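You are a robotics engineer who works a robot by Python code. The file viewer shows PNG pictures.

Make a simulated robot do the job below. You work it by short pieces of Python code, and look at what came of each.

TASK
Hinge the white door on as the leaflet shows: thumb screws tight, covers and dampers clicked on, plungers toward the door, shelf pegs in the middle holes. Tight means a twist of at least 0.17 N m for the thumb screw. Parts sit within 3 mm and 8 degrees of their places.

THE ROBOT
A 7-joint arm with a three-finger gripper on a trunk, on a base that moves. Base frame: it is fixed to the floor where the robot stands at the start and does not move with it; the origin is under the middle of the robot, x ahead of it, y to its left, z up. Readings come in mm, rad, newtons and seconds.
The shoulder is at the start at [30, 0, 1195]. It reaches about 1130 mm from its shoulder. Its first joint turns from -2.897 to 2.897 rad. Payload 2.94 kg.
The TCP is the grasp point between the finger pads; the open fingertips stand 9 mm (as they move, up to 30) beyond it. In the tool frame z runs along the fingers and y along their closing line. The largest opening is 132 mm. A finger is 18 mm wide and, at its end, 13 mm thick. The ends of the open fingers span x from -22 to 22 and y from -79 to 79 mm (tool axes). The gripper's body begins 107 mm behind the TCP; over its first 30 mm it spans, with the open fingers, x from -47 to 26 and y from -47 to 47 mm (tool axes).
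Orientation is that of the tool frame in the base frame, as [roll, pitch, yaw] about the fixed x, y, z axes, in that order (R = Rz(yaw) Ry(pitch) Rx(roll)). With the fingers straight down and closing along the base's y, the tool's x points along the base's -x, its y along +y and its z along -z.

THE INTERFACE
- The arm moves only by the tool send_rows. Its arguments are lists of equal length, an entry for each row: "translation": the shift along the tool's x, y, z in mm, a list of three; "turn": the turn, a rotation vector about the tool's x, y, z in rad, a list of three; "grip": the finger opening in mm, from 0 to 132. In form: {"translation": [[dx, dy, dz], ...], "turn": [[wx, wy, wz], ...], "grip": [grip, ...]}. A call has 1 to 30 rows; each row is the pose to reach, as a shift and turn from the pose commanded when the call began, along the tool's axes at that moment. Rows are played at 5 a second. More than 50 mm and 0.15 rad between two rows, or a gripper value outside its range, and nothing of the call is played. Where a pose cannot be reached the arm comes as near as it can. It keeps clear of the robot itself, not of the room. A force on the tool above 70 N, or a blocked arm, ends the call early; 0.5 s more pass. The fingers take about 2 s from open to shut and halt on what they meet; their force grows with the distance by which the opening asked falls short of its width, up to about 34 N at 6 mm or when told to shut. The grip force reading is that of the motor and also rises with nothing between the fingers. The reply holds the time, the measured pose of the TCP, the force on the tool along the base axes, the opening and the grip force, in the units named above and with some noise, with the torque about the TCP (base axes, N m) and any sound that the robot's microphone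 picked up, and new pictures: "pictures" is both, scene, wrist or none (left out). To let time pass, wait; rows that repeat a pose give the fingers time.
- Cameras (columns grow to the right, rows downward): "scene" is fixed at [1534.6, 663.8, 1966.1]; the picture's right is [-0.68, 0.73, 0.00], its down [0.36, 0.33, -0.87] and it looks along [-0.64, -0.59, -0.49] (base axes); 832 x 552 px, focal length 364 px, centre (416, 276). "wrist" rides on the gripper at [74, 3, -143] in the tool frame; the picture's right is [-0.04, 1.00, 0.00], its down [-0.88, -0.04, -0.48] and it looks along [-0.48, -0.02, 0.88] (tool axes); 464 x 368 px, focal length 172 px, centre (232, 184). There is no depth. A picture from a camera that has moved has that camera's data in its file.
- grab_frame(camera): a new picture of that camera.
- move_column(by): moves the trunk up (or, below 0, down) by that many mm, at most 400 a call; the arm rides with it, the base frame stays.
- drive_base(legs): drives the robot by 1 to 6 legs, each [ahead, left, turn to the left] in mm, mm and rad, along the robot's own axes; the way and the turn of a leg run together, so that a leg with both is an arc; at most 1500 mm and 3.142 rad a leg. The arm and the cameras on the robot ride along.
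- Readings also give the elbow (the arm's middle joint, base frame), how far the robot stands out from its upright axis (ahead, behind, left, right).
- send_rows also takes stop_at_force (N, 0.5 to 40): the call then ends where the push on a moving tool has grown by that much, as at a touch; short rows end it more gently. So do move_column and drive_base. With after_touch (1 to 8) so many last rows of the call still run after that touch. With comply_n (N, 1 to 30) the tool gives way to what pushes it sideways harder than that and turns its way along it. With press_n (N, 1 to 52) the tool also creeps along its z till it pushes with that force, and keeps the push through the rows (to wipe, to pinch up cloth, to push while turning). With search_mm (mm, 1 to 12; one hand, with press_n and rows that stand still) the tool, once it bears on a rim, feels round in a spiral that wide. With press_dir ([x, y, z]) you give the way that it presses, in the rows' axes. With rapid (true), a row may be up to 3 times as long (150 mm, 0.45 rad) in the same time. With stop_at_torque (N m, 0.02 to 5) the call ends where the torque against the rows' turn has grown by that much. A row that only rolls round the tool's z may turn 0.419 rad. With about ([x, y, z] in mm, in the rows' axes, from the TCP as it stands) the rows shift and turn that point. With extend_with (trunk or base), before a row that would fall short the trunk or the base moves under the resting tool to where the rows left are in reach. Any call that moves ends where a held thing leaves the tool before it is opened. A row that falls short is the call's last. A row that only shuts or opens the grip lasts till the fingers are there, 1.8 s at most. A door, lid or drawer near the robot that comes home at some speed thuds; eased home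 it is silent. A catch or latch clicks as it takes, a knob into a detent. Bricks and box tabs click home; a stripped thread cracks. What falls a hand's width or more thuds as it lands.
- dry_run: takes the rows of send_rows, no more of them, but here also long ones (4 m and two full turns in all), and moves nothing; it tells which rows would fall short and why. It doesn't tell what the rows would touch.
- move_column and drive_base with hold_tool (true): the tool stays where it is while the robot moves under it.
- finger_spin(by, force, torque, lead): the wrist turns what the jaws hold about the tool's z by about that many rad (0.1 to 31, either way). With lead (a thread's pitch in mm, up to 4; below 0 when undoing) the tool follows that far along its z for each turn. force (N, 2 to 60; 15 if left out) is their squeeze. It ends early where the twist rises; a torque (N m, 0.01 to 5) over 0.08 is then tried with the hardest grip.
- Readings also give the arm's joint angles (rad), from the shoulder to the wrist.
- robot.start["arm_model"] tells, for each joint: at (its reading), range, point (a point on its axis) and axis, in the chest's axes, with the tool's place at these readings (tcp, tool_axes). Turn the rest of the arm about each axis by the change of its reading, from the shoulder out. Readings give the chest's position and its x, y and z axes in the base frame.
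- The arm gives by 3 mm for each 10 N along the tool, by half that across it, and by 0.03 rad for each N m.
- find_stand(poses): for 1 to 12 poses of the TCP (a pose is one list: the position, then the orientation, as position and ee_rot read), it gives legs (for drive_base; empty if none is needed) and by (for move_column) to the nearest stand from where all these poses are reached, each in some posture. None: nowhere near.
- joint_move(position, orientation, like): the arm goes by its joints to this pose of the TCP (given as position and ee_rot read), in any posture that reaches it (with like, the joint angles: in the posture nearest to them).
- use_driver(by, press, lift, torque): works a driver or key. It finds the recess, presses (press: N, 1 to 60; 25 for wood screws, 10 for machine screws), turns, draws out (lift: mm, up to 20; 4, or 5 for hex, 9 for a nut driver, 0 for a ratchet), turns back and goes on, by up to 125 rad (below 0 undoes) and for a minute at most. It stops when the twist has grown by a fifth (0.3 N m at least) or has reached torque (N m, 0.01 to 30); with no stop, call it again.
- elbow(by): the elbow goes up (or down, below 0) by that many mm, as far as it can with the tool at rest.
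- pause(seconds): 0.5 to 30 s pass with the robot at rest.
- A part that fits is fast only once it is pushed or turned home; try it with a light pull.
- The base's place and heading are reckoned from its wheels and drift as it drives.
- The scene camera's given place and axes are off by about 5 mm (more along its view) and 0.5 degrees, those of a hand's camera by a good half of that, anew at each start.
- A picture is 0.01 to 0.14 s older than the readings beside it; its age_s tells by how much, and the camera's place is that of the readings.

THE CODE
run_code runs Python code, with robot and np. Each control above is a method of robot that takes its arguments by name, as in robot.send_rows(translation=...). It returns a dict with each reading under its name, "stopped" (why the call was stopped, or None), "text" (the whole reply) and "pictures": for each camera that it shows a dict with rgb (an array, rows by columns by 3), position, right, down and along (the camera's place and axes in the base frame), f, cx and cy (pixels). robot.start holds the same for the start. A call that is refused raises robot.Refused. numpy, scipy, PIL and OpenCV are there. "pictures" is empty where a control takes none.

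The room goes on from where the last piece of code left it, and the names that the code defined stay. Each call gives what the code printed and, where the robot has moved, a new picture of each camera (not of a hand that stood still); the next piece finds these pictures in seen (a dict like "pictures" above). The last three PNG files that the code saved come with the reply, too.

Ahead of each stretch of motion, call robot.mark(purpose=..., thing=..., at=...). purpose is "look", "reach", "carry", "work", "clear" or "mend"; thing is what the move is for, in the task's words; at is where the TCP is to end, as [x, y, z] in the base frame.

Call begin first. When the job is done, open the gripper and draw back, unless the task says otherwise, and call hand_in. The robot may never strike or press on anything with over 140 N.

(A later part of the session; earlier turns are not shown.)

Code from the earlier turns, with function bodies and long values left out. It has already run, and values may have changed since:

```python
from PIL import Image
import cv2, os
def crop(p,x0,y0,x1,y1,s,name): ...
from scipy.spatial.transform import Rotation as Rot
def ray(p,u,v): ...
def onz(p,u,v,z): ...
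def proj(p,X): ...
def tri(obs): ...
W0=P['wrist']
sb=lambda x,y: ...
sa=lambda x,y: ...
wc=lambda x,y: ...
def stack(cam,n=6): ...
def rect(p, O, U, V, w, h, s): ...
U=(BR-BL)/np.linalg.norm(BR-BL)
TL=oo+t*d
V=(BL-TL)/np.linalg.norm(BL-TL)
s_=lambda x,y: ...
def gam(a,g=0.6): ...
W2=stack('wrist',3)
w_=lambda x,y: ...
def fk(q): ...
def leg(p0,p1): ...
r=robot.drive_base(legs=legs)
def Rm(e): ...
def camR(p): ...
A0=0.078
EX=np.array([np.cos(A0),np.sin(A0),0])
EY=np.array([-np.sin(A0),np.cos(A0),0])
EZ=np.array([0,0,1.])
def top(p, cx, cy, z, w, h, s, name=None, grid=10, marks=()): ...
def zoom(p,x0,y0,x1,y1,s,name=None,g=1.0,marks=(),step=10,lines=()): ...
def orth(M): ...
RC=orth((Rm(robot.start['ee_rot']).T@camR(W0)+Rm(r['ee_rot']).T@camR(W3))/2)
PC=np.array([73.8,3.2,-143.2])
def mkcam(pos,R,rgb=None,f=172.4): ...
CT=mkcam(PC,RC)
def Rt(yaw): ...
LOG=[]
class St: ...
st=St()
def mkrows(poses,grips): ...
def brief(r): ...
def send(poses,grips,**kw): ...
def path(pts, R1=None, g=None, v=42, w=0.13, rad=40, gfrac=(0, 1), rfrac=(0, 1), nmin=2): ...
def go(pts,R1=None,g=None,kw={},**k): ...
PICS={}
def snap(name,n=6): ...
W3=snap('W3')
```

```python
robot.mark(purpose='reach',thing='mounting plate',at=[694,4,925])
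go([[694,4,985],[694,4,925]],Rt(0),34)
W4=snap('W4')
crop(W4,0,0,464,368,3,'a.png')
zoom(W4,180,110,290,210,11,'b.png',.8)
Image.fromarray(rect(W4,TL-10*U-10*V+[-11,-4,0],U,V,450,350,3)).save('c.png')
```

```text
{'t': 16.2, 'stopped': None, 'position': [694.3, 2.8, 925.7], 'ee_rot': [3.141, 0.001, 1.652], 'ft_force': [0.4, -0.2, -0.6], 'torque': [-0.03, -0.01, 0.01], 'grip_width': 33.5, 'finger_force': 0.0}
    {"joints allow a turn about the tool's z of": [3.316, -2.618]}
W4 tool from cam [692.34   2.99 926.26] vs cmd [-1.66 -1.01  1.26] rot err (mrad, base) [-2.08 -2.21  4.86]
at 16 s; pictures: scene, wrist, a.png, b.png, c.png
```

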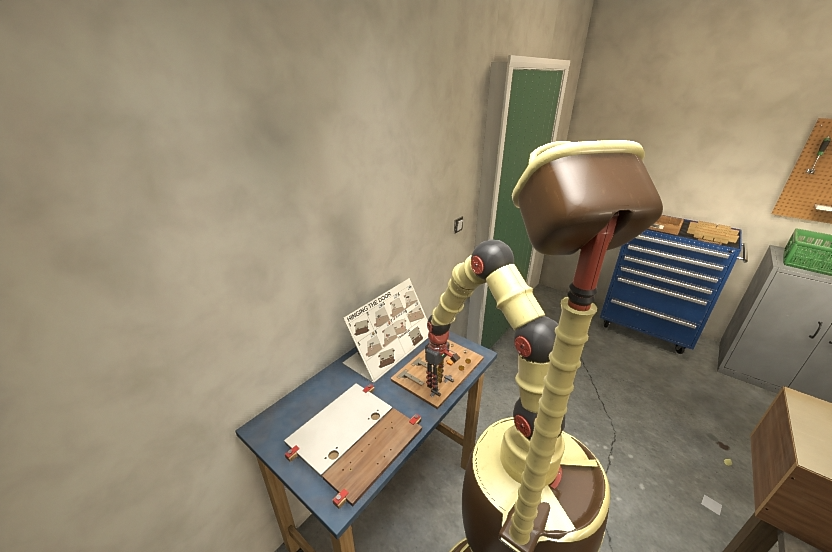

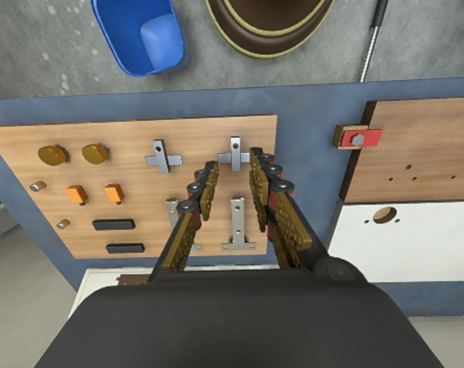

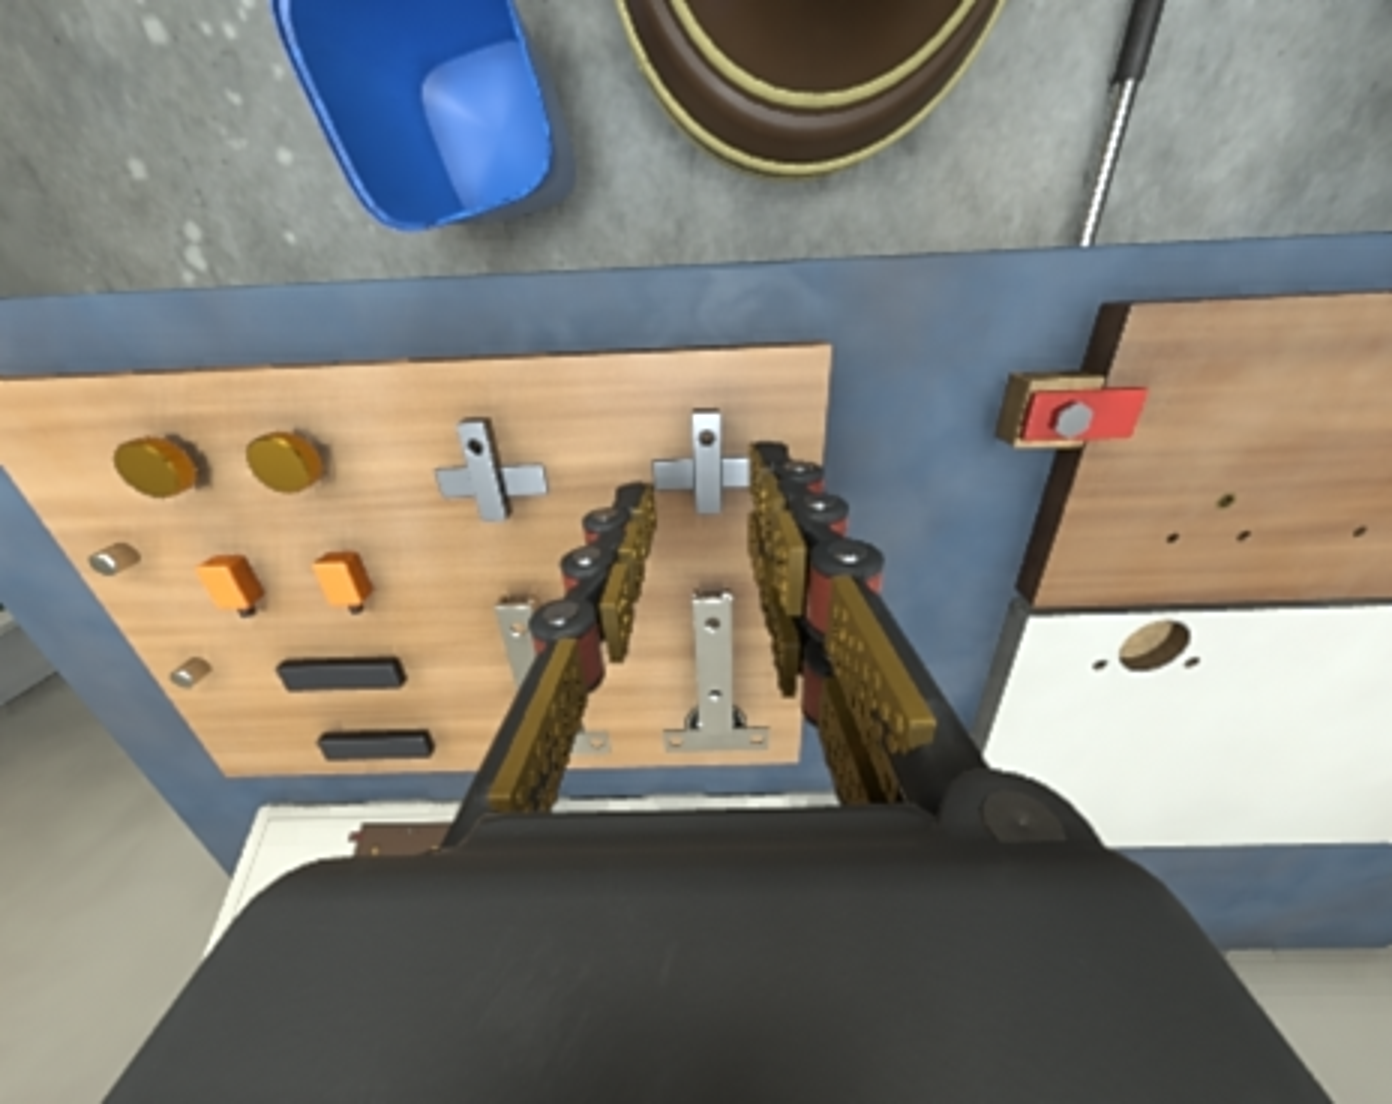

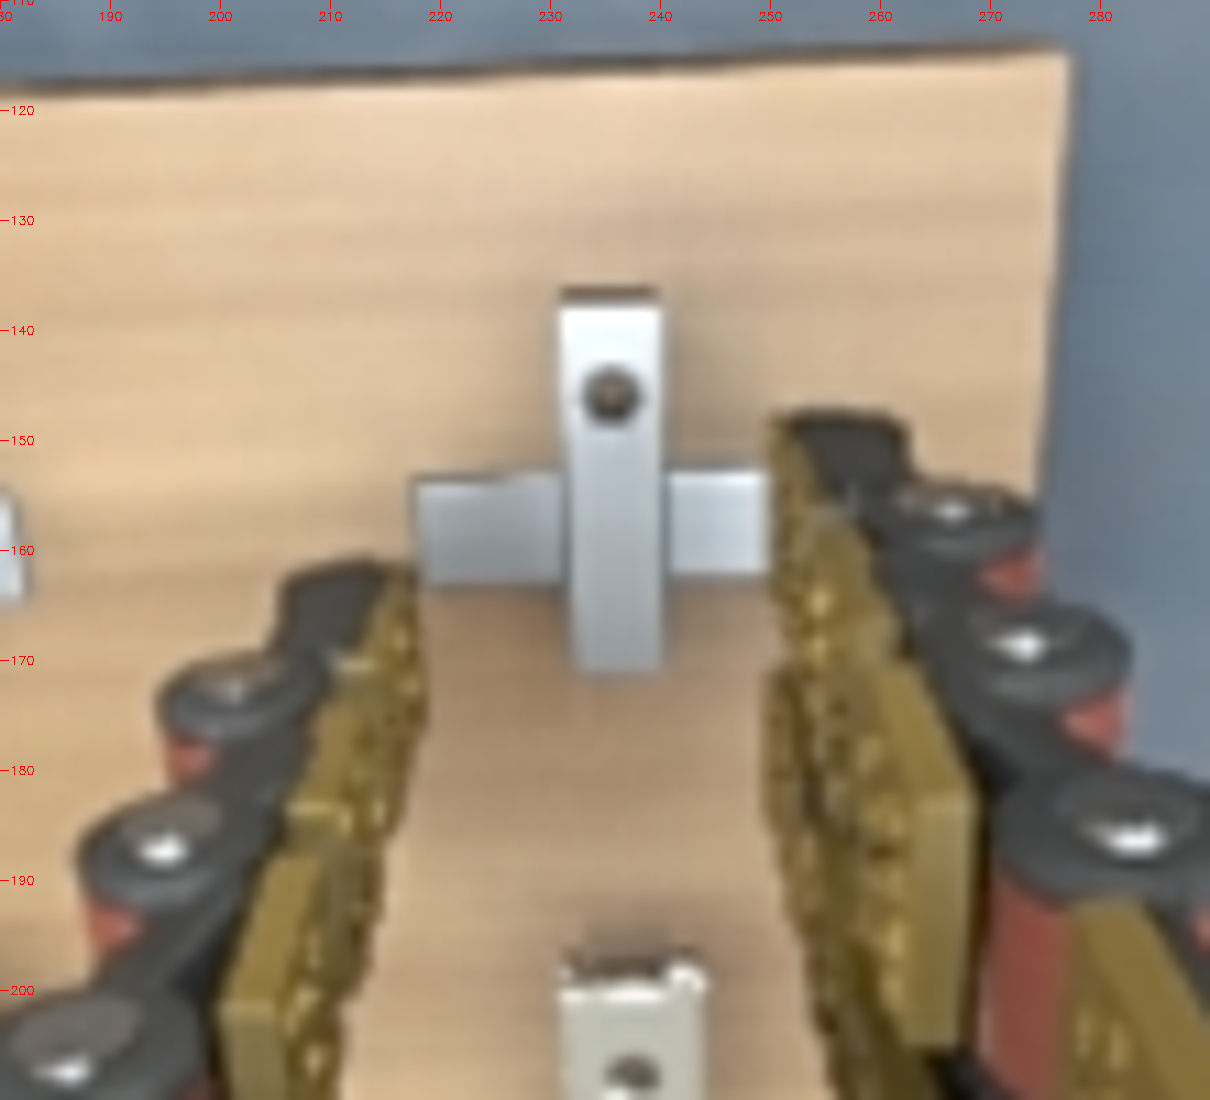

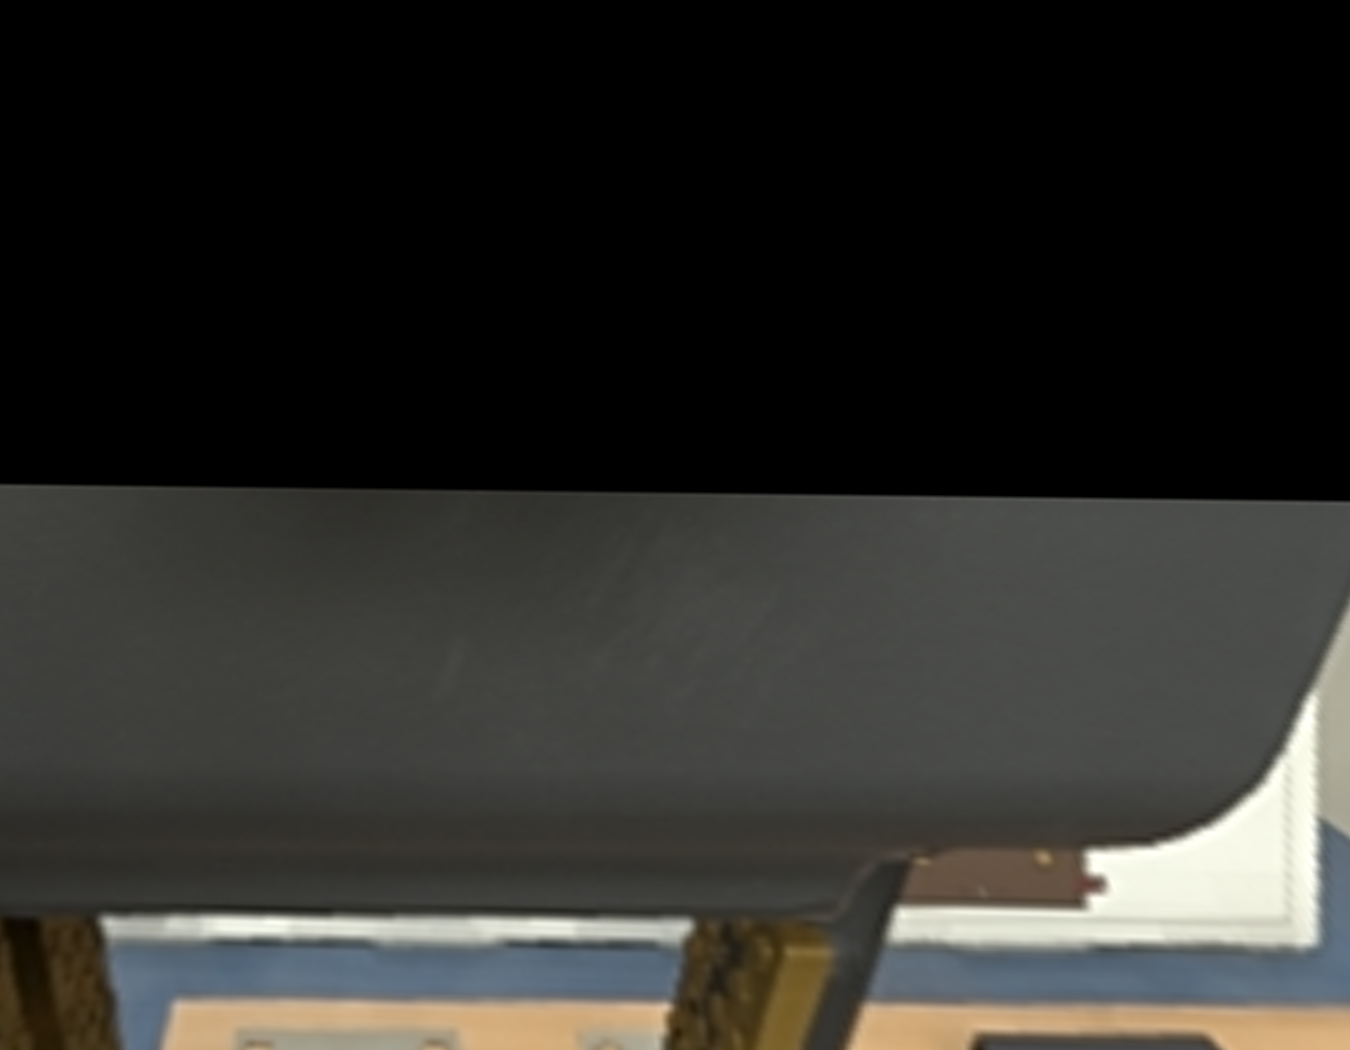

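```python
from scipy.optimize import least_squares
from scipy import ndimage as ndi
def samp(a,uv): return ndi.map_coordinates(a,[uv[...,1]-.5,uv[...,0]-.5],order=3,mode='nearest')
def dot(p,X,rad=2.5,search=5,sign=-1,ch=None):
    a=p['rgb'].astype(float);a=a.mean(2) if ch is None else a[...,ch]
    h=search+rad*2+4;g=np.arange(-h,h+.01,.2);xx,yy=np.meshgrid(g,g)
    Xs=np.array(X,float)+np.stack([xx,yy,0*xx],-1);I=samp(a,proj(p,Xs))
    D=sign*(ndi.gaussian_filter(I,rad*.5/.2)-ndi.gaussian_filter(I,rad*.9/.2));D[np.hypot(xx,yy)>search]=-1e3
    i,j=np.unravel_index(D.argmax(),D.shape)
    dj=(D[i,j-1]-D[i,j+1])/2/(D[i,j-1]-2*D[i,j]+D[i,j+1]);di=(D[i-1,j]-D[i+1,j])/2/(D[i-1,j]-2*D[i,j]+D[i+1,j])
    Y=Xs[i,j]+[dj*.2,di*.2,0];return proj(p,Y),Y,D[i,j]
def edge(p,A,B,sign,n=12,rng=3,ch=0):
    # points on the edge from A to B; sign=+1: brighter to the left of A->B seen from above
    a=p['rgb'][...,ch].astype(float);out=[];A=np.array(A,float);B=np.array(B,float);d=(B-A)/np.linalg.norm(B-A);nl=np.array([-d[1],d[0],0])
    for t in np.linspace(0,1,n):
        X=A+t*(B-A);c=proj(p,X);tt=proj(p,X+d)-c;tt/=np.linalg.norm(tt);nn=np.array([-tt[1],tt[0]])
        if nn@(proj(p,X+nl)-c)<0: nn=-nn
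        s=np.arange(-rng-1,rng+1.01,.1);pr=np.mean([samp(a,c+s[:,None]*nn+k*tt) for k in(-1.5,-.75,0,.75,1.5)],0)
        gr=sign*ndi.gaussian_filter1d(pr,5,order=1,mode='nearest');gr[:10]=0;gr[-10:]=0
        out.append(c+s[gr.argmax()]*nn)
    return np.array(out)
def fitline(pts):
    pts=np.array(pts)
    for it in range(3):
        c=pts.mean(0);n=np.linalg.svd(pts-c)[2][1];e=(pts-c)@n;k=np.abs(e)<max(.25,2.2*e.std());pts=pts[k]
    return np.r_[n,-n@c],e.std()
def corner(p,X,d1,d2,L1=40,L2=40,sign=1,ch=0,rng=3):
    # bright face lies between d1 and d2 (d2 is to the left of d1)
    X=np.array(X,float)
    l1,e1=fitline(edge(p,X+6*d1,X+L1*d1,sign,ch=ch,rng=rng));l2,e2=fitline(edge(p,X+6*d2,X+L2*d2,-sign,ch=ch,rng=rng))
    c=np.cross(l1,l2);return c[:2]/c[2],round(e1,2),round(e2,2)
OBS={'W3':{},'W4':{}};LM={};LZ={}
ini={'b1':(917,-24),'b2':(950,-21.5),'bs':(932,-4.5),'p1':(1003.5,-17.5),'p2':(1036.6,-14.6),'p3':(1069,-12.4),'a1':(1123,-8.2),'a2':(1156,-6),'as':(1138.3,11.4),
 'q1':(998,56.3),'q2':(1030.7,59),'q3':(1063.7,61.5),'bc1':(915,-102.5),'bc2':(964.3,-98.7),'ac2':(1170,-82.7)}
for k,(x,y) in ini.items():
    X=onz(W3,*proj(W3,[x,y,843]),855);uv,Y,c=dot(W3,X,search=2.5);OBS['W3'][k]=uv;LM[k]=Y;LZ[k]='b'
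for k in('b1','b2','bs','p1','bc1','bc2'):
    uv,Y,c=dot(W4,LM[k]);OBS['W4'][k]=uv;print(k,LM[k],Y,c)
for k,X,d1,d2 in(('t3',[743.5,55,843],-EX,-EY),('t4',[762,-189,843],EY,-EX),('t1',[400,-216,843],EX,EY),('t2',[380,26,843],-EY,EX)):
    LZ[k]='t'
    for n in('W3','W4'):
        if (n,k)==('W4','t2'): continue
        c=corner(PICS[n],X,d1,d2);OBS[n][k]=c[0];LM[k]=onz(PICS[n],*c[0],843);print(n,k,c,LM[k])
for k,X,d1,d2 in(('d1',[864.5,-67,855],-EY,EX),):
    LZ[k]='b'
    for n in('W3','W4'):
        c=corner(PICS[n],X,d1,d2);OBS[n][k]=c[0];LM[k]=onz(PICS[n],*c[0],855);print(n,k,c,LM[k])
for k,X in(('pl1',[690.7,16.6,843]),('pl2',[591.7,9.4,843])):
    uv,Y,c=dot(W3,X,3);OBS['W3'][k]=uv;uv2,Y2,c=dot(W4,onz(W3,*uv,851),3);OBS['W4'][k]=uv2;LM[k]=Y2;LZ[k]='pl';print(k,tri([(W3,*uv),(W4,*uv2)]))
def onx(p,u,v,x):
    o,d=ray(p,u,v); return o+d*(x-o[0])/d[0]
print(onx(CT,250,147.8,21.4),onx(CT,217.8,161.3,8.55))
```

```text
b1 [915.26 -21.39 855.  ] [915.42 -23.57 855.  ] 36.57228665266628
b2 [947.15 -18.83 855.  ] [947.89 -20.9  855.  ] 31.579907357544798
bs [929.54  -2.24 855.  ] [931.06  -3.9  855.  ] 27.600249971048967
p1 [998.9  -14.93 855.  ] [1000.51  -17.02  855.  ] 27.332945564682547
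bc1 [913.09 -97.54 855.  ] [913.25 -99.74 855.  ] 55.23237931359044
bc2 [960.76 -93.77 855.  ] [962.08 -95.79 855.  ] 50.895732517496796
W3 t3 (array([183.12, 100.24]), np.float64(0.1), np.float64(0.05)) [743.08  54.72 843.  ]
W4 t3 (array([277.32, 115.12]), np.float64(0.1), np.float64(0.1)) [746.08  52.44 843.  ]
W3 t4 (array([199.27, 196.95]), np.float64(0.04), np.float64(0.06)) [ 762.71 -188.28  843.  ]
W4 t4 (array([266.65, 254.31]), np.float64(0.1), np.float64(0.0)) [ 766.74 -197.03  843.  ]
W3 t1 (array([ 72.21, 202.24]), np.float64(0.07), np.float64(0.04)) [ 399.82 -216.91  843.  ]
W4 t1 (array([ 75.51, 259.23]), np.float64(0.05), np.float64(0.04)) [ 394.91 -224.95  843.  ]
W3 t2 (array([ 16.96, 109.24]), np.float64(0.02), np.float64(0.08)) [379.01  26.4  843.  ]
W3 d1 (array([237.74, 158.18]), np.float64(0.03), np.float64(0.06)) [864.64 -67.05 855.  ]
W4 d1 (array([343. , 205.5]), np.float64(0.04), np.float64(0.12)) [863.96 -70.12 855.  ]
pl1 (array([696.6 ,  17.67, 860.29]), [array([-0.2,  0.6]), array([ 0.4, -1. ])])
pl2 (array([602.36,  11.09, 861.75]), [array([-0.5,  0.5]), array([ 0.7, -0.9])])
[21.4  19.3  30.45] [  8.55 -14.89  29.39]
at 16 s; pictures: none, as the robot has not moved
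```

```python
FING=[((305.5,152.4),(21.5,65.9,9)),((302.7,169.5),(4.4,65.9,9)),((301.4,177.6),(-4.4,65.9,9)),((299,192.5),(-21.5,65.9,9)),((165.7,171),(8.6,-65.9,9)),((169.3,186.7),(-8.6,-65.9,9))]
ZS={'b':855.,'t':848.,'pl':858.};HE=np.zeros(6);CAM={};TOOL={}
def he(h): return PC+h[:3],Rot.from_rotvec(h[3:]/1000).as_matrix()@RC
def ba(verbose=True):
    global HE,CT
    names=list(OBS);lms=[k for k in LM if any(k in OBS[n] for n in names)];zs=list(ZS)
    x0=np.r_[HE,[ZS[z] for z in zs],np.ravel([LM[k][:2] for k in lms]),np.zeros(6*len(names))]
    zi=np.array([zs.index(LZ[k]) for k in lms]);nz=len(zs);nl=len(lms)
    idx={n:[lms.index(k) for k in OBS[n]] for n in names};uv={n:np.array(list(OBS[n].values())).reshape(-1,2) for n in names}
    def un(x):
        L=np.c_[x[6+nz:6+nz+2*nl].reshape(-1,2),x[6:6+nz][zi]];pc,rc=he(x[:6]);C={};T={}
        for n,d in zip(names,x[6+nz+2*nl:].reshape(-1,6)):
            p=PICS[n];R0=orth(p['tR']+Rm(p['r']['ee_rot']));t=(p['tp']+p['r']['position'])/2+d[:3];R=Rot.from_rotvec(d[3:]/1000).as_matrix()@R0
            C[n]=mkcam(t+R@pc,R@rc,p['rgb']);T[n]=(t,R)
        return L,C,T
    def res(x):
        L,C,T=un(x);e=[x[:3]/2,x[3:6]/5,(x[6:6+nz]-x0[6:6+nz])/30,(x[6+nz+2*nl:].reshape(-1,6)/[.6,.6,.6,1.5,1.5,1.5]).ravel()]
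        ct=mkcam(*he(x[:6]));e.append((proj(ct,[f[1] for f in FING])-[f[0] for f in FING]).ravel()/.4)
        for n in names:
            z=(proj(C[n],L[idx[n]])-uv[n]).ravel()/.2;e.append(np.sign(z)*np.sqrt(8*(np.sqrt(1+z*z/4)-1)))
        return np.concatenate(e)
    s=least_squares(res,x0,max_nfev=40);L,C,T=un(s.x);HE=s.x[:6];CT=mkcam(*he(HE))
    for z,v in zip(zs,s.x[6:6+nz]): ZS[z]=v
    for k,v in zip(lms,L): LM[k]=v
    CAM.update(C);TOOL.update(T)
    print('HE',HE,{k:round(v,2) for k,v in ZS.items()})
    if verbose:
        for n,d in zip(names,s.x[6+nz+2*nl:].reshape(-1,6)):
            e=proj(C[n],L[idx[n]])-uv[n];print(n,'rms %.2f'%e.std(),'adj',d,[(k,np.round(v,1).tolist()) for k,v in zip(OBS[n],e) if abs(v).max()>.5])
ba()
wf=lambda X:np.array([X@EX,X@EY,X[2]])
for k in LM: print(k,LM[k],wf(LM[k]))
print(onx(CT,250,147.8,21.5),onx(CT,217.8,161.3,8.6))
top(CAM['W4'],696,4,ZS['pl'],80,70,14,'a.png',10)
zoom(W4,20,130,200,265,8,'b.png');
```

```text
HE [ 0.51 -1.06  0.38  4.87 -3.52  1.45] {'b': np.float64(855.56), 't': np.float64(852.95), 'pl': np.float64(863.74)}
W3 rms 0.08 adj [-0.17 -0.4   0.14 -0.53  0.46  0.64] []
W4 rms 0.06 adj [ 0.17  0.4  -0.15  0.11  0.1  -0.25] []
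b1 [912.   -23.14 855.56] [907.42 -94.13 855.56]
b2 [943.89 -20.51 855.56] [939.42 -93.99 855.56]
bs [927.09  -3.67 855.56] [923.98 -75.9  855.56]
p1 [995.49 -16.65 855.56] [991.16 -94.17 855.56]
p2 [1027.69  -13.78  855.56] [1023.49  -93.82  855.56]
p3 [1058.93  -11.5   855.56] [1054.81  -93.98  855.56]
a1 [1110.98   -7.45  855.56] [1107.02  -93.99  855.56]
a2 [1142.72   -5.28  855.56] [1138.84  -94.31  855.56]
as [1125.68   11.47  855.56] [1123.15  -76.28  855.56]
q1 [990.09  54.91 855.56] [991.36 -22.41 855.56]
q2 [1021.82   57.55  855.56] [1023.19  -22.25  855.56]
q3 [1053.69   60.06  855.56] [1055.17  -22.23  855.56]
bc1 [909.95 -98.93 855.56] [ 899.47 -169.54  855.56]
bc2 [957.86 -94.91 855.56] [ 947.55 -169.26  855.56]
ac2 [1156.42  -79.64  855.56] [1146.7  -169.51  855.56]
t3 [742.39  53.45 852.95] [744.3   -4.56 852.95]
t4 [ 761.53 -184.71  852.95] [ 744.82 -243.49  852.95]
t1 [ 403.91 -213.43  852.95] [ 386.06 -244.26  852.95]
t2 [384.75  25.94 852.95] [385.6   -4.12 852.95]
d1 [861.3  -69.22 855.56] [ 853.29 -136.12  855.56]
pl1 [695.07  17.57 863.74] [694.32 -36.64 863.74]
pl2 [601.08  10.76 863.74] [600.1  -36.1  863.74]
[21.5  17.26 29.99] [  8.6  -16.85  29.14]
at 16 s; pictures: a.png, b.png
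```

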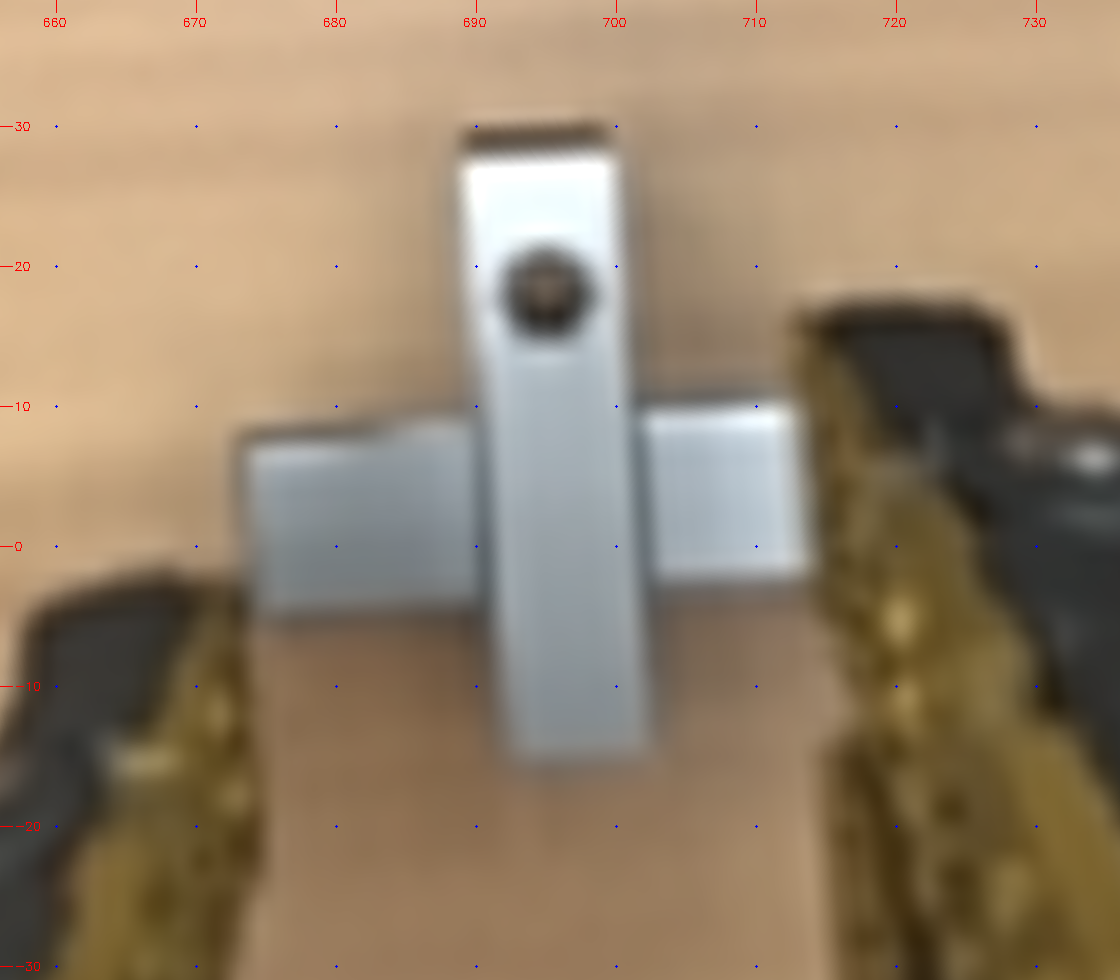

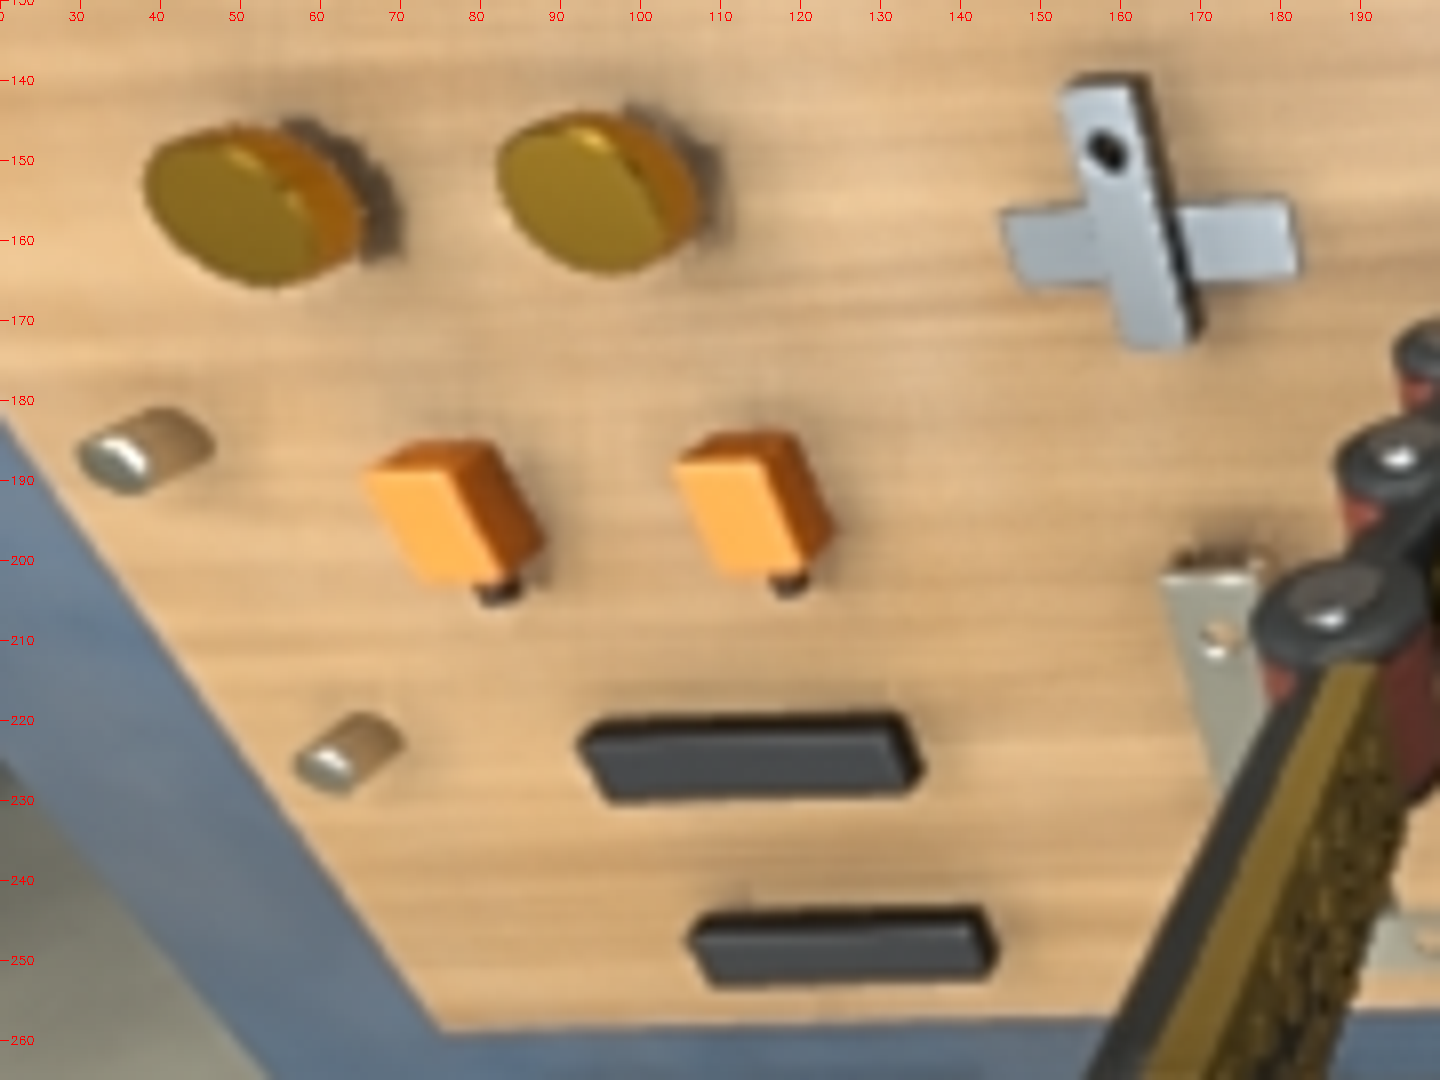

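```python
bf=lambda u,v,z:u*EX+v*EY+z*EZ
def sync(n): st.p,st.R=TOOL[n][0].copy(),TOOL[n][1].copy()
sync('W4');print(st.p)
G=bf(694.3,-54.4,885.5)
robot.mark(purpose='reach',thing='mounting plate',at=G.tolist())
go([G+[0,0,20],G+[0,0,5]],Rt(0),24,v=20)
W5=snap('W5')
zoom(W5,180,110,290,210,11,'b.png',.8);
```

```text
[693.49   3.29 925.83]
{'t': 17.9, 'stopped': None, 'position': [695.6, -0.1, 890.8], 'ee_rot': [3.14, 0.002, 1.643], 'ft_force': [0.2, -0.1, 0.2], 'torque': [-0.02, -0.03, 0.01], 'grip_width': 23.5, 'finger_force': 0.0}
    {"joints allow a turn about the tool's z of": [3.316, -2.618]}
W5 tool from cam [694.92   1.15 891.97] vs cmd [-1.51  1.28  1.47] rot err (mrad, base) [-0.8  -2.32 -5.08]
at 18 s; pictures: scene, wrist, b.png
```

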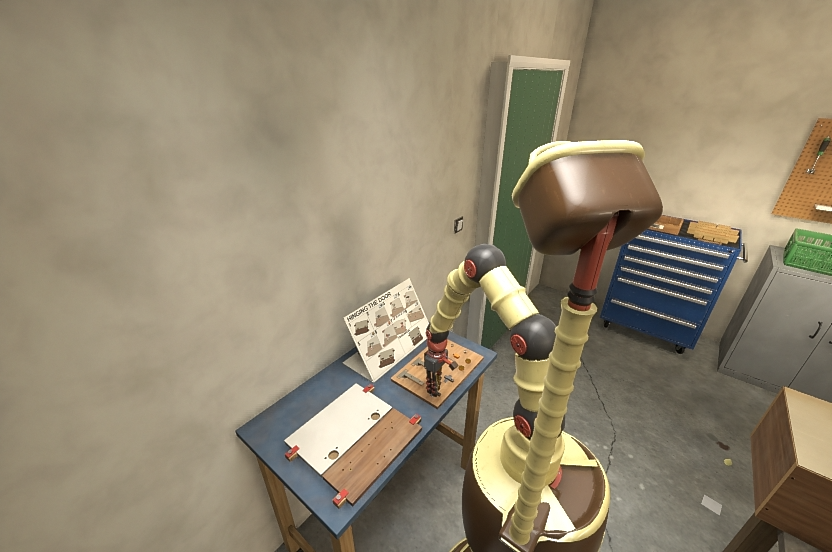

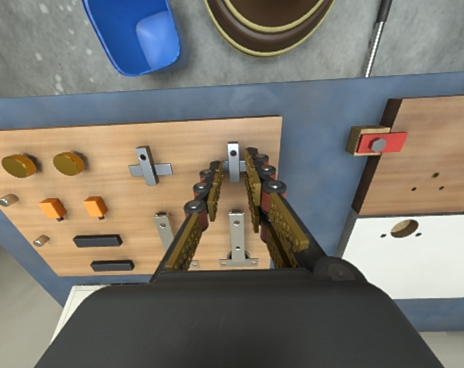

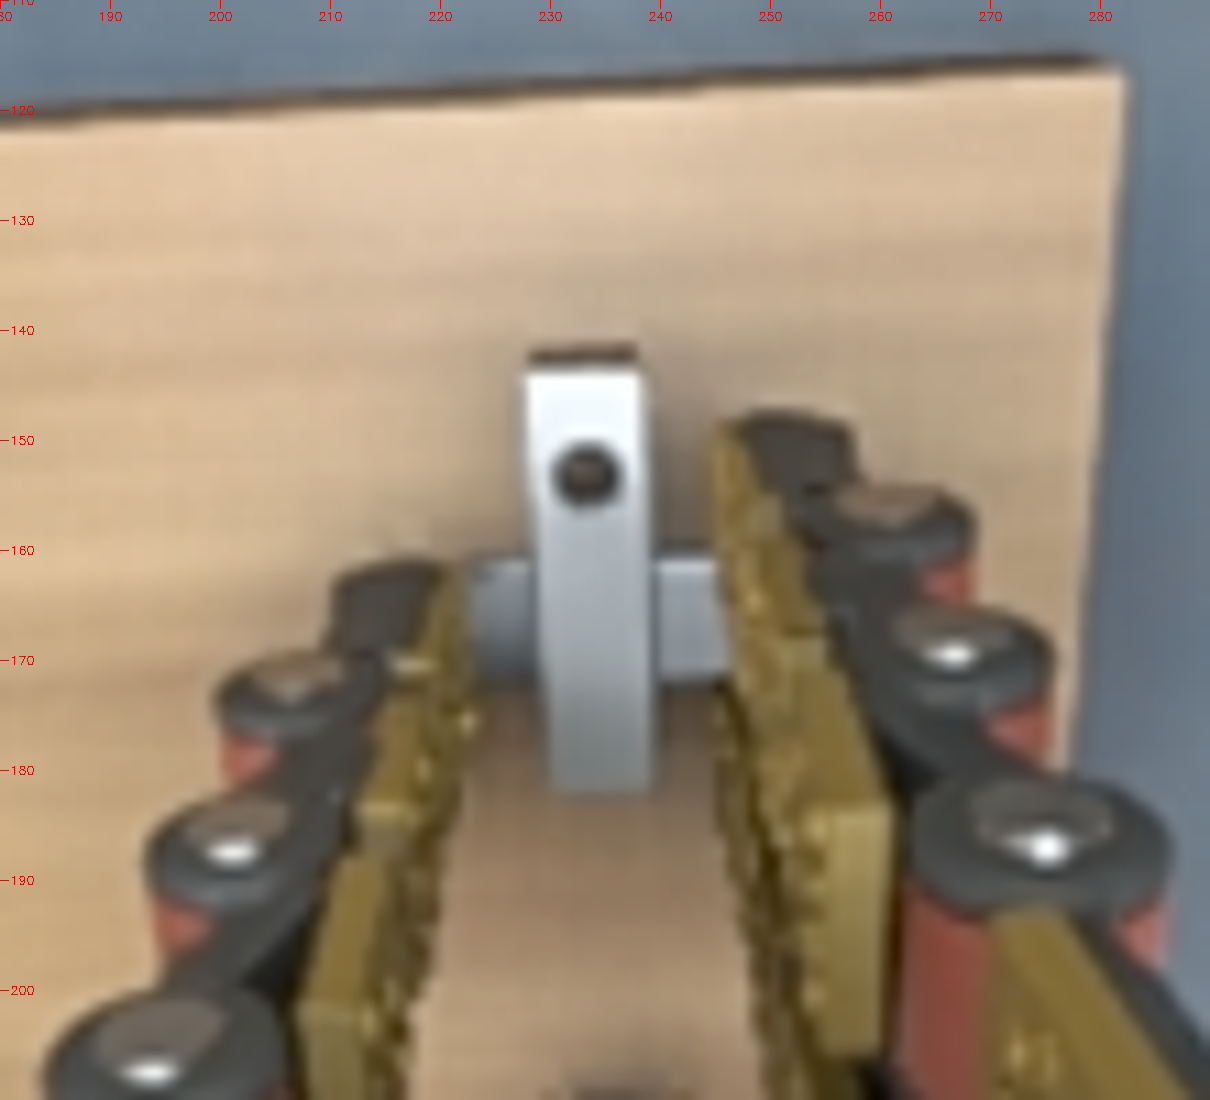

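```python
CORN={'t3':(-EX,-EY),'t4':(EY,-EX),'t1':(EX,EY),'t2':(-EY,EX),'d1':(-EY,EX)}
RAD={'pl1':3,'pl2':3};GONE=set()
def handmask(w,extra=None):
    m=np.zeros((368,464),np.uint8)
    cv2.fillPoly(m,[np.array([[25,368],[85,283],[145,278],[157,266],[310,263],[325,252],[362,258],[395,288],[450,368]])],1)
    tip=30 if w<70 else 9;h=w/2
    for sg,xw in((1,24),(-1,11)):
        for (z0,a0,b0),(z1,a1,b1) in(((tip+1,h-2,h+16),(tip-78,h-2,h+21)),((tip-70,h-2,h+21),(-107,15,40))):
            pts=[[x,sg*y,z] for x in(-xw,xw) for z,ys in((z0,(a0,b0)),(z1,(a1,b1))) for y in ys]
            cv2.fillConvexPoly(m,cv2.convexHull(proj(CT,pts).astype(np.int32)),1)
    if extra is not None: cv2.fillConvexPoly(m,cv2.convexHull(proj(CT,extra).astype(np.int32)),1)
    m[:3]=1;m[:,:3]=1;m[:,-3:]=1
    return cv2.dilate(m,np.ones((7,7),np.uint8))
def boxpts(x0,x1,y0,y1,z0,z1): return [[x,y,z] for x in(x0,x1) for y in(y0,y1) for z in(z0,z1)]
def prior(n):
    p=PICS[n];return (p['tp']+p['r']['position'])/2,orth(p['tR']+Rm(p['r']['ee_rot']))
def loc(n,held=None,skip=()):
    p=PICS[n];t0,R0=prior(n);pc,rc=he(HE);m=handmask(p['r']['grip_width'],held)
    def cam(d):
        R=Rot.from_rotvec(d[3:]/1000).as_matrix()@R0;return mkcam(t0+d[:3]+R@pc,R@rc,p['rgb']),(t0+d[:3],R)
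    d=np.zeros(6)
    for it in range(2):
        c=cam(d)[0];ob={}
        def vis(X):
            if (X-c['position'])@c['along']<30: return False
            u,v=proj(c,X);return 0<=u<464 and 0<=v<368 and not m[int(v),int(u)]
        for k,X in LM.items():
            if k in GONE or k in skip or not vis(X): continue
            if k in CORN:
                if all(vis(X+l*e) for e in CORN[k] for l in(12,25,40)):
                    uv,e1,e2=corner(c,X,*CORN[k])
                    if max(e1,e2)<.25 and np.linalg.norm(uv-proj(c,X))<(3,1.2)[it]: ob[k]=uv
            else:
                uv,Y,cc=dot(c,X,RAD.get(k,2.5),search=4)
                if cc>12 and np.linalg.norm(Y-X)<(3.6,1.6)[it]: ob[k]=uv
        L=np.array([LM[k] for k in ob]).reshape(-1,3);uv=np.array(list(ob.values())).reshape(-1,2)
        def res(d):
            z=(proj(cam(d)[0],L)-uv).ravel()/.2;return np.r_[d/[.6,.6,.6,1.5,1.5,1.5],np.sign(z)*np.sqrt(8*(np.sqrt(1+z*z/4)-1))]
        d=least_squares(res,d).x
    OBS[n]=ob;CAM[n],TOOL[n]=cam(d);t,R=TOOL[n]
    print(n,list(ob),'rms %.2f'%(proj(CAM[n],L)-uv).std(),'adj',d,'\n  tool (u,v,z)',wf(t),'minus cmd',wf(t-p['cmd'][0]),'rot vs cmd',1000*Rot.from_matrix(R@p['cmd'][1].T).as_rotvec())
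loc('W5');ba();print(wf(LM['pl1']),wf(TOOL['W5'][0]))
def wire(c,O,boxes,R=None):
    R=np.stack([EX,EY,EZ],1) if R is None else R;L=[]
    for x0,x1,y0,y1,z0,z1 in boxes:
        q=lambda pts:proj(c,O+np.array(pts)@R.T)
        for z in(z0,z1): L.append(q([[x0,y0,z],[x1,y0,z],[x1,y1,z],[x0,y1,z],[x0,y0,z]]))
        for x in(x0,x1):
            for y in(y0,y1): L.append(q([[x,y,z0],[x,y,z1]]))
    return L
O=LM['pl2'].copy();O[2]=ZS['t'];PLATE=[(-5.5,5.5,-33,10,0,9),(-23,23,-24.3,-11.7,0,2)]
zoom(W5,115,135,185,195,16,'a.png',.8,lines=wire(CAM['W5'],O,PLATE));
```

```text
W5 ['b1', 'b2', 'bs', 'bc1', 'bc2', 't3', 't1', 'd1', 'pl1', 'pl2'] rms 0.14 adj [ 0.93  0.05 -0.12 -0.61  0.53  1.75] 
  tool (u,v,z) [694.12 -53.67 891.26] minus cmd [-0.18  0.73  0.76] rot vs cmd [-1.95 -1.5  -3.68]
HE [ 0.63 -0.82  0.44  6.04 -4.29  1.84] {'b': np.float64(855.3), 't': np.float64(852.63), 'pl': np.float64(863.53)}
W3 rms 0.08 adj [-0.2  -0.4   0.14 -0.65  0.61  0.18] []
W4 rms 0.08 adj [-0.26  0.39 -0.05  0.42 -0.08 -0.91] []
W5 rms 0.07 adj [ 0.47  0.02 -0.09 -0.29  0.18  1.12] []
[693.89 -36.63 863.53] [693.65 -53.67 891.29]
at 18 s; pictures: a.png
```

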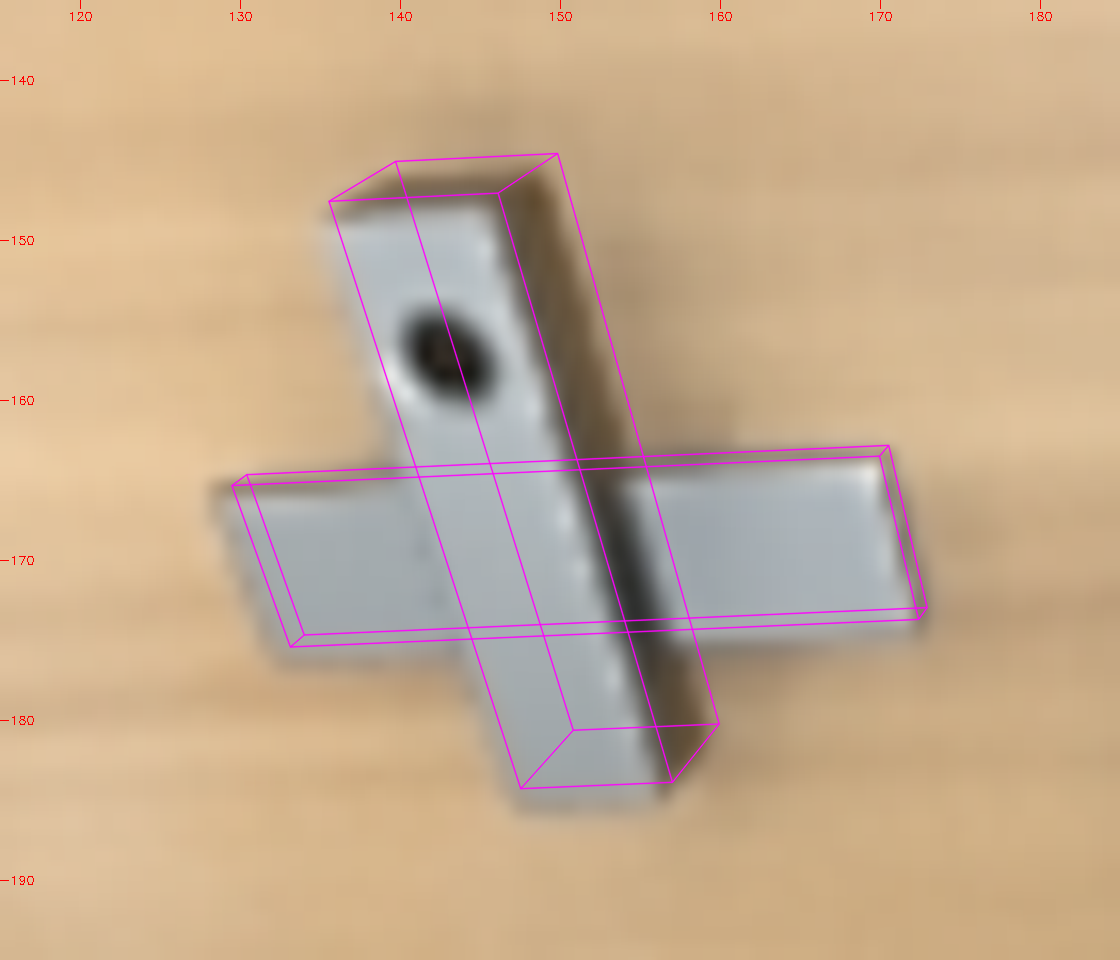

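```python
sync('W5')
G=bf(693.9,-54.6,886.5)
poses=[(G+[0,0,z],Rt(0)) for z in (3,2,1,0.2,-0.6,-1.4,-2.2,-3)]
r=send(poses,[20]*len(poses),stop_at_force=2.0)
print(r['text'])
W6=snap('W6');loc('W6')
zoom(W6,180,110,290,210,11,'b.png',.8);
```

```text
{'t': 19.6, 'stopped': "stopped in row 6: the force on the tool changed by as much as was asked; the commanded pose now lies on the row's line, as far along as the tool got", 'position': [696.6, 0.0, 888.0], 'ee_rot': [-3.14, -0.008, 1.652], 'ft_force': [0.2, 0.3, 2.4], 'torque': [0.04, 0.0, 0.02], 'grip_width': 19.6, 'finger_force': 0.1}
    {"joints allow a turn about the tool's z of": [3.316, -2.618], 'stopped in row 6': "the force on the tool changed by as much as was asked; the commanded pose now lies on the row's line, as far along as the tool got"}
t: 19.6
position: [696.6, 0.0, 888.0]
ee_rot: [-3.14, -0.008, 1.652]
ft_force: [0.2, 0.3, 2.4]
torque: [0.04, 0.0, 0.02]
grip_width: 19.6
finger_force: 0.1
joint angles: [0.353, 0.281, 0.599, 1.845, -0.009, 0.419, -0.351]
elbow: [754.1, 196.8, 1521.8]
joints allow a turn about the tool's z of: [3.316, -2.618]
trunk travel left (down, up): [-258.0, 282.0]
robot x, y, heading: [824.9, 477.4, -1.496]
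stands out: [533.0, 293.0, 270.0, 270.0]
chest position: [822.6, 476.3, 1193.0]
chest axes: [[0.0741, -0.9972, -0.0038], [0.9972, 0.0741, 0.0003], [0.0, -0.0038, 1.0]]
stopped in row 6: the force on the tool changed by as much as was asked; the commanded pose now lies on the row's line, as far along as the tool got
W6 tool from cam [696.22   1.03 888.61] vs cmd [-0.38  1.03  0.61] rot err (mrad, base) [9.37 2.05 3.44]
W6 ['b1', 'b2', 'bs', 'bc1', 'bc2', 't3', 't1', 'd1', 'pl1', 'pl2'] rms 0.19 adj [-0.32 -0.1  -0.47 -0.4   1.02  0.3 ] 
  tool (u,v,z) [694.   -53.83 887.83] minus cmd [-0.48  0.45 -0.17] rot vs cmd [8.21 3.16 3.63]
at 20 s; pictures: scene, wrist, b.png
```

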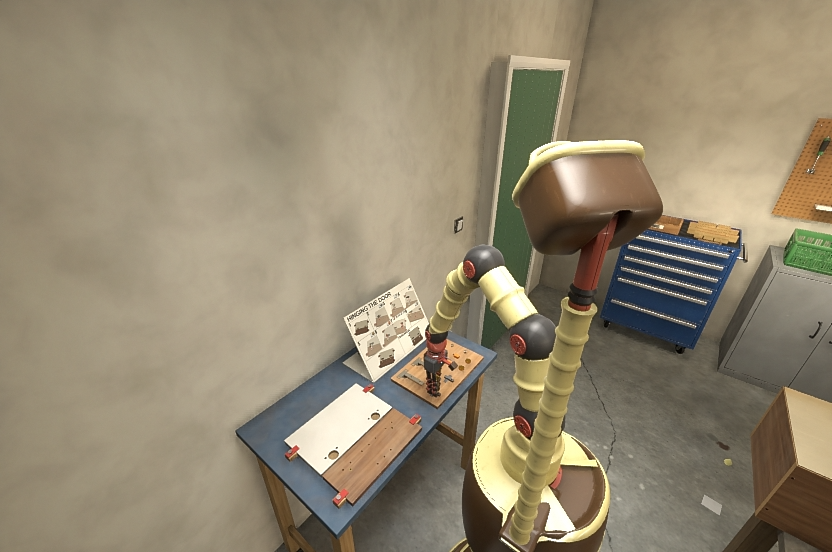

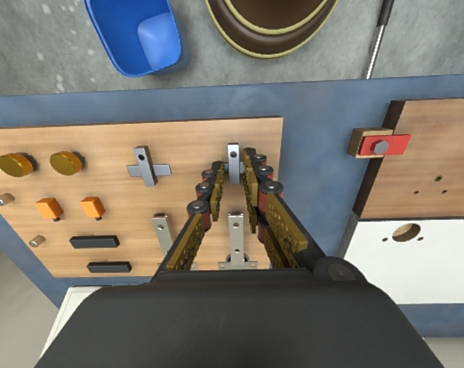

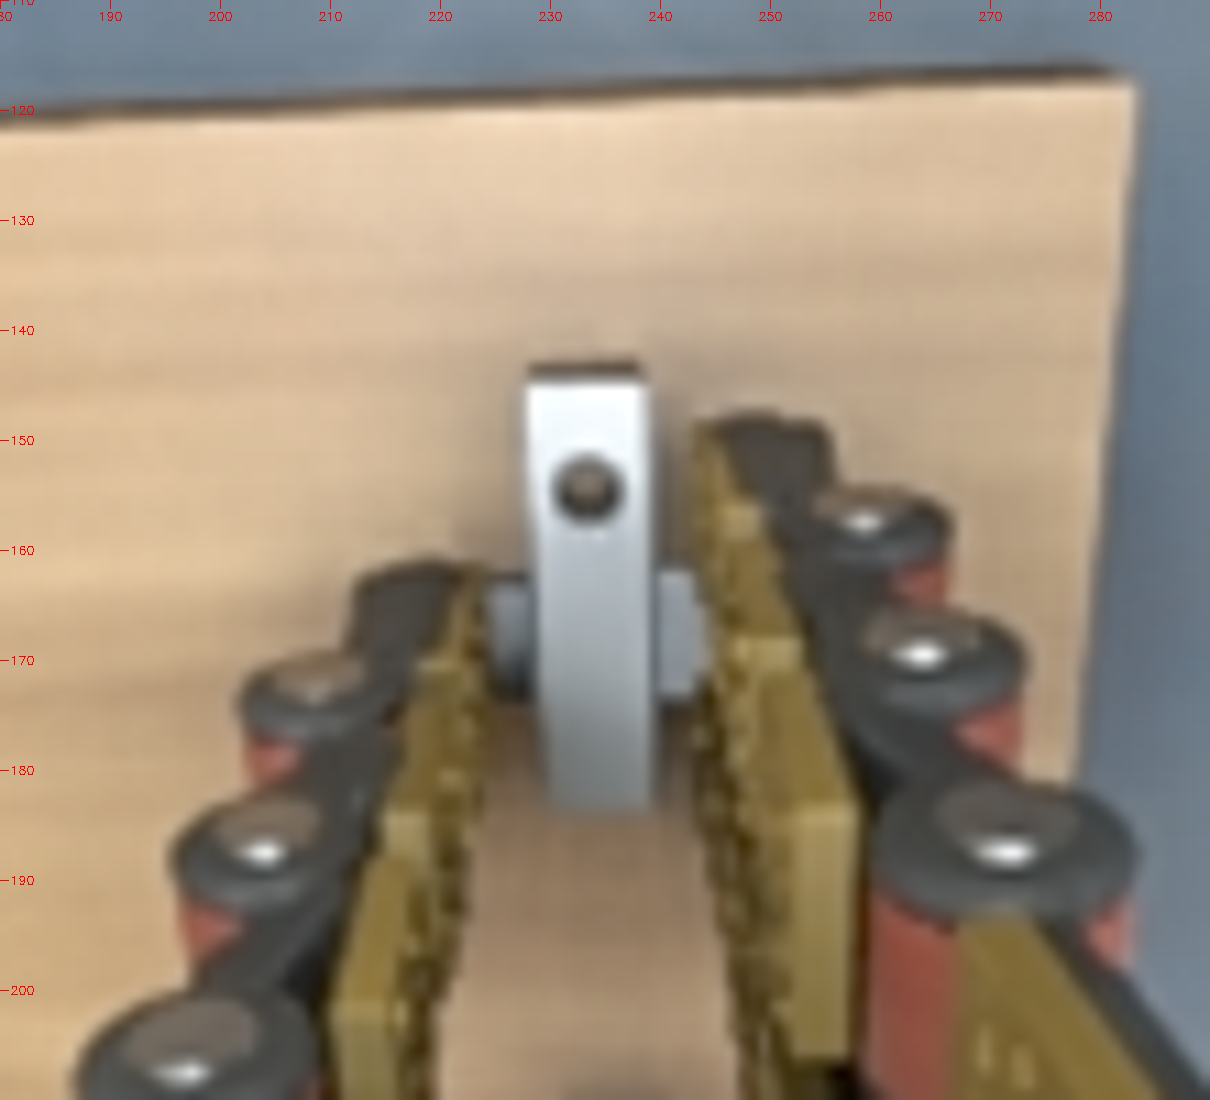

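```python
st.R=Rot.from_rotvec(np.array([3.3,1.9,1.7])/1000).as_matrix()@Rt(0)
st.p=bf(693.9,-54.3,887.2)
G=bf(693.9,-54.4,888.4)
r=send([(G,Rt(0))]*3,[20,0,0])
W7=snap('W7');loc('W7')
zoom(W7,180,110,290,210,11,'b.png',.8);
```

```text
{'t': 20.8, 'stopped': None, 'position': [695.8, -0.9, 888.7], 'ee_rot': [-3.137, 0.004, 1.645], 'ft_force': [0.4, 0.0, -0.3], 'torque': [-0.02, 0.04, 0.0], 'grip_width': 11.6, 'finger_force': 33.8}
    {'mean force': [-0.12, -0.18, -0.17], "joints allow a turn about the tool's z of": [3.316, -2.618]}
W7 tool from cam [696.21  -1.5  888.04] vs cmd [ 0.18 -1.34 -0.36] rot err (mrad, base) [-4.65  1.46 -5.92]
W7 ['b1', 'b2', 'bs', 'bc1', 'bc2', 't3', 't1', 'd1', 'pl2'] rms 0.12 adj [0.15 1.01 0.57 0.23 0.25 0.15] 
  tool (u,v,z) [694.03 -54.44 888.94] minus cmd [ 0.13 -0.04  0.54] rot vs cmd [-4.26  3.12 -4.71]
at 21 s; pictures: scene, wrist, b.png
```

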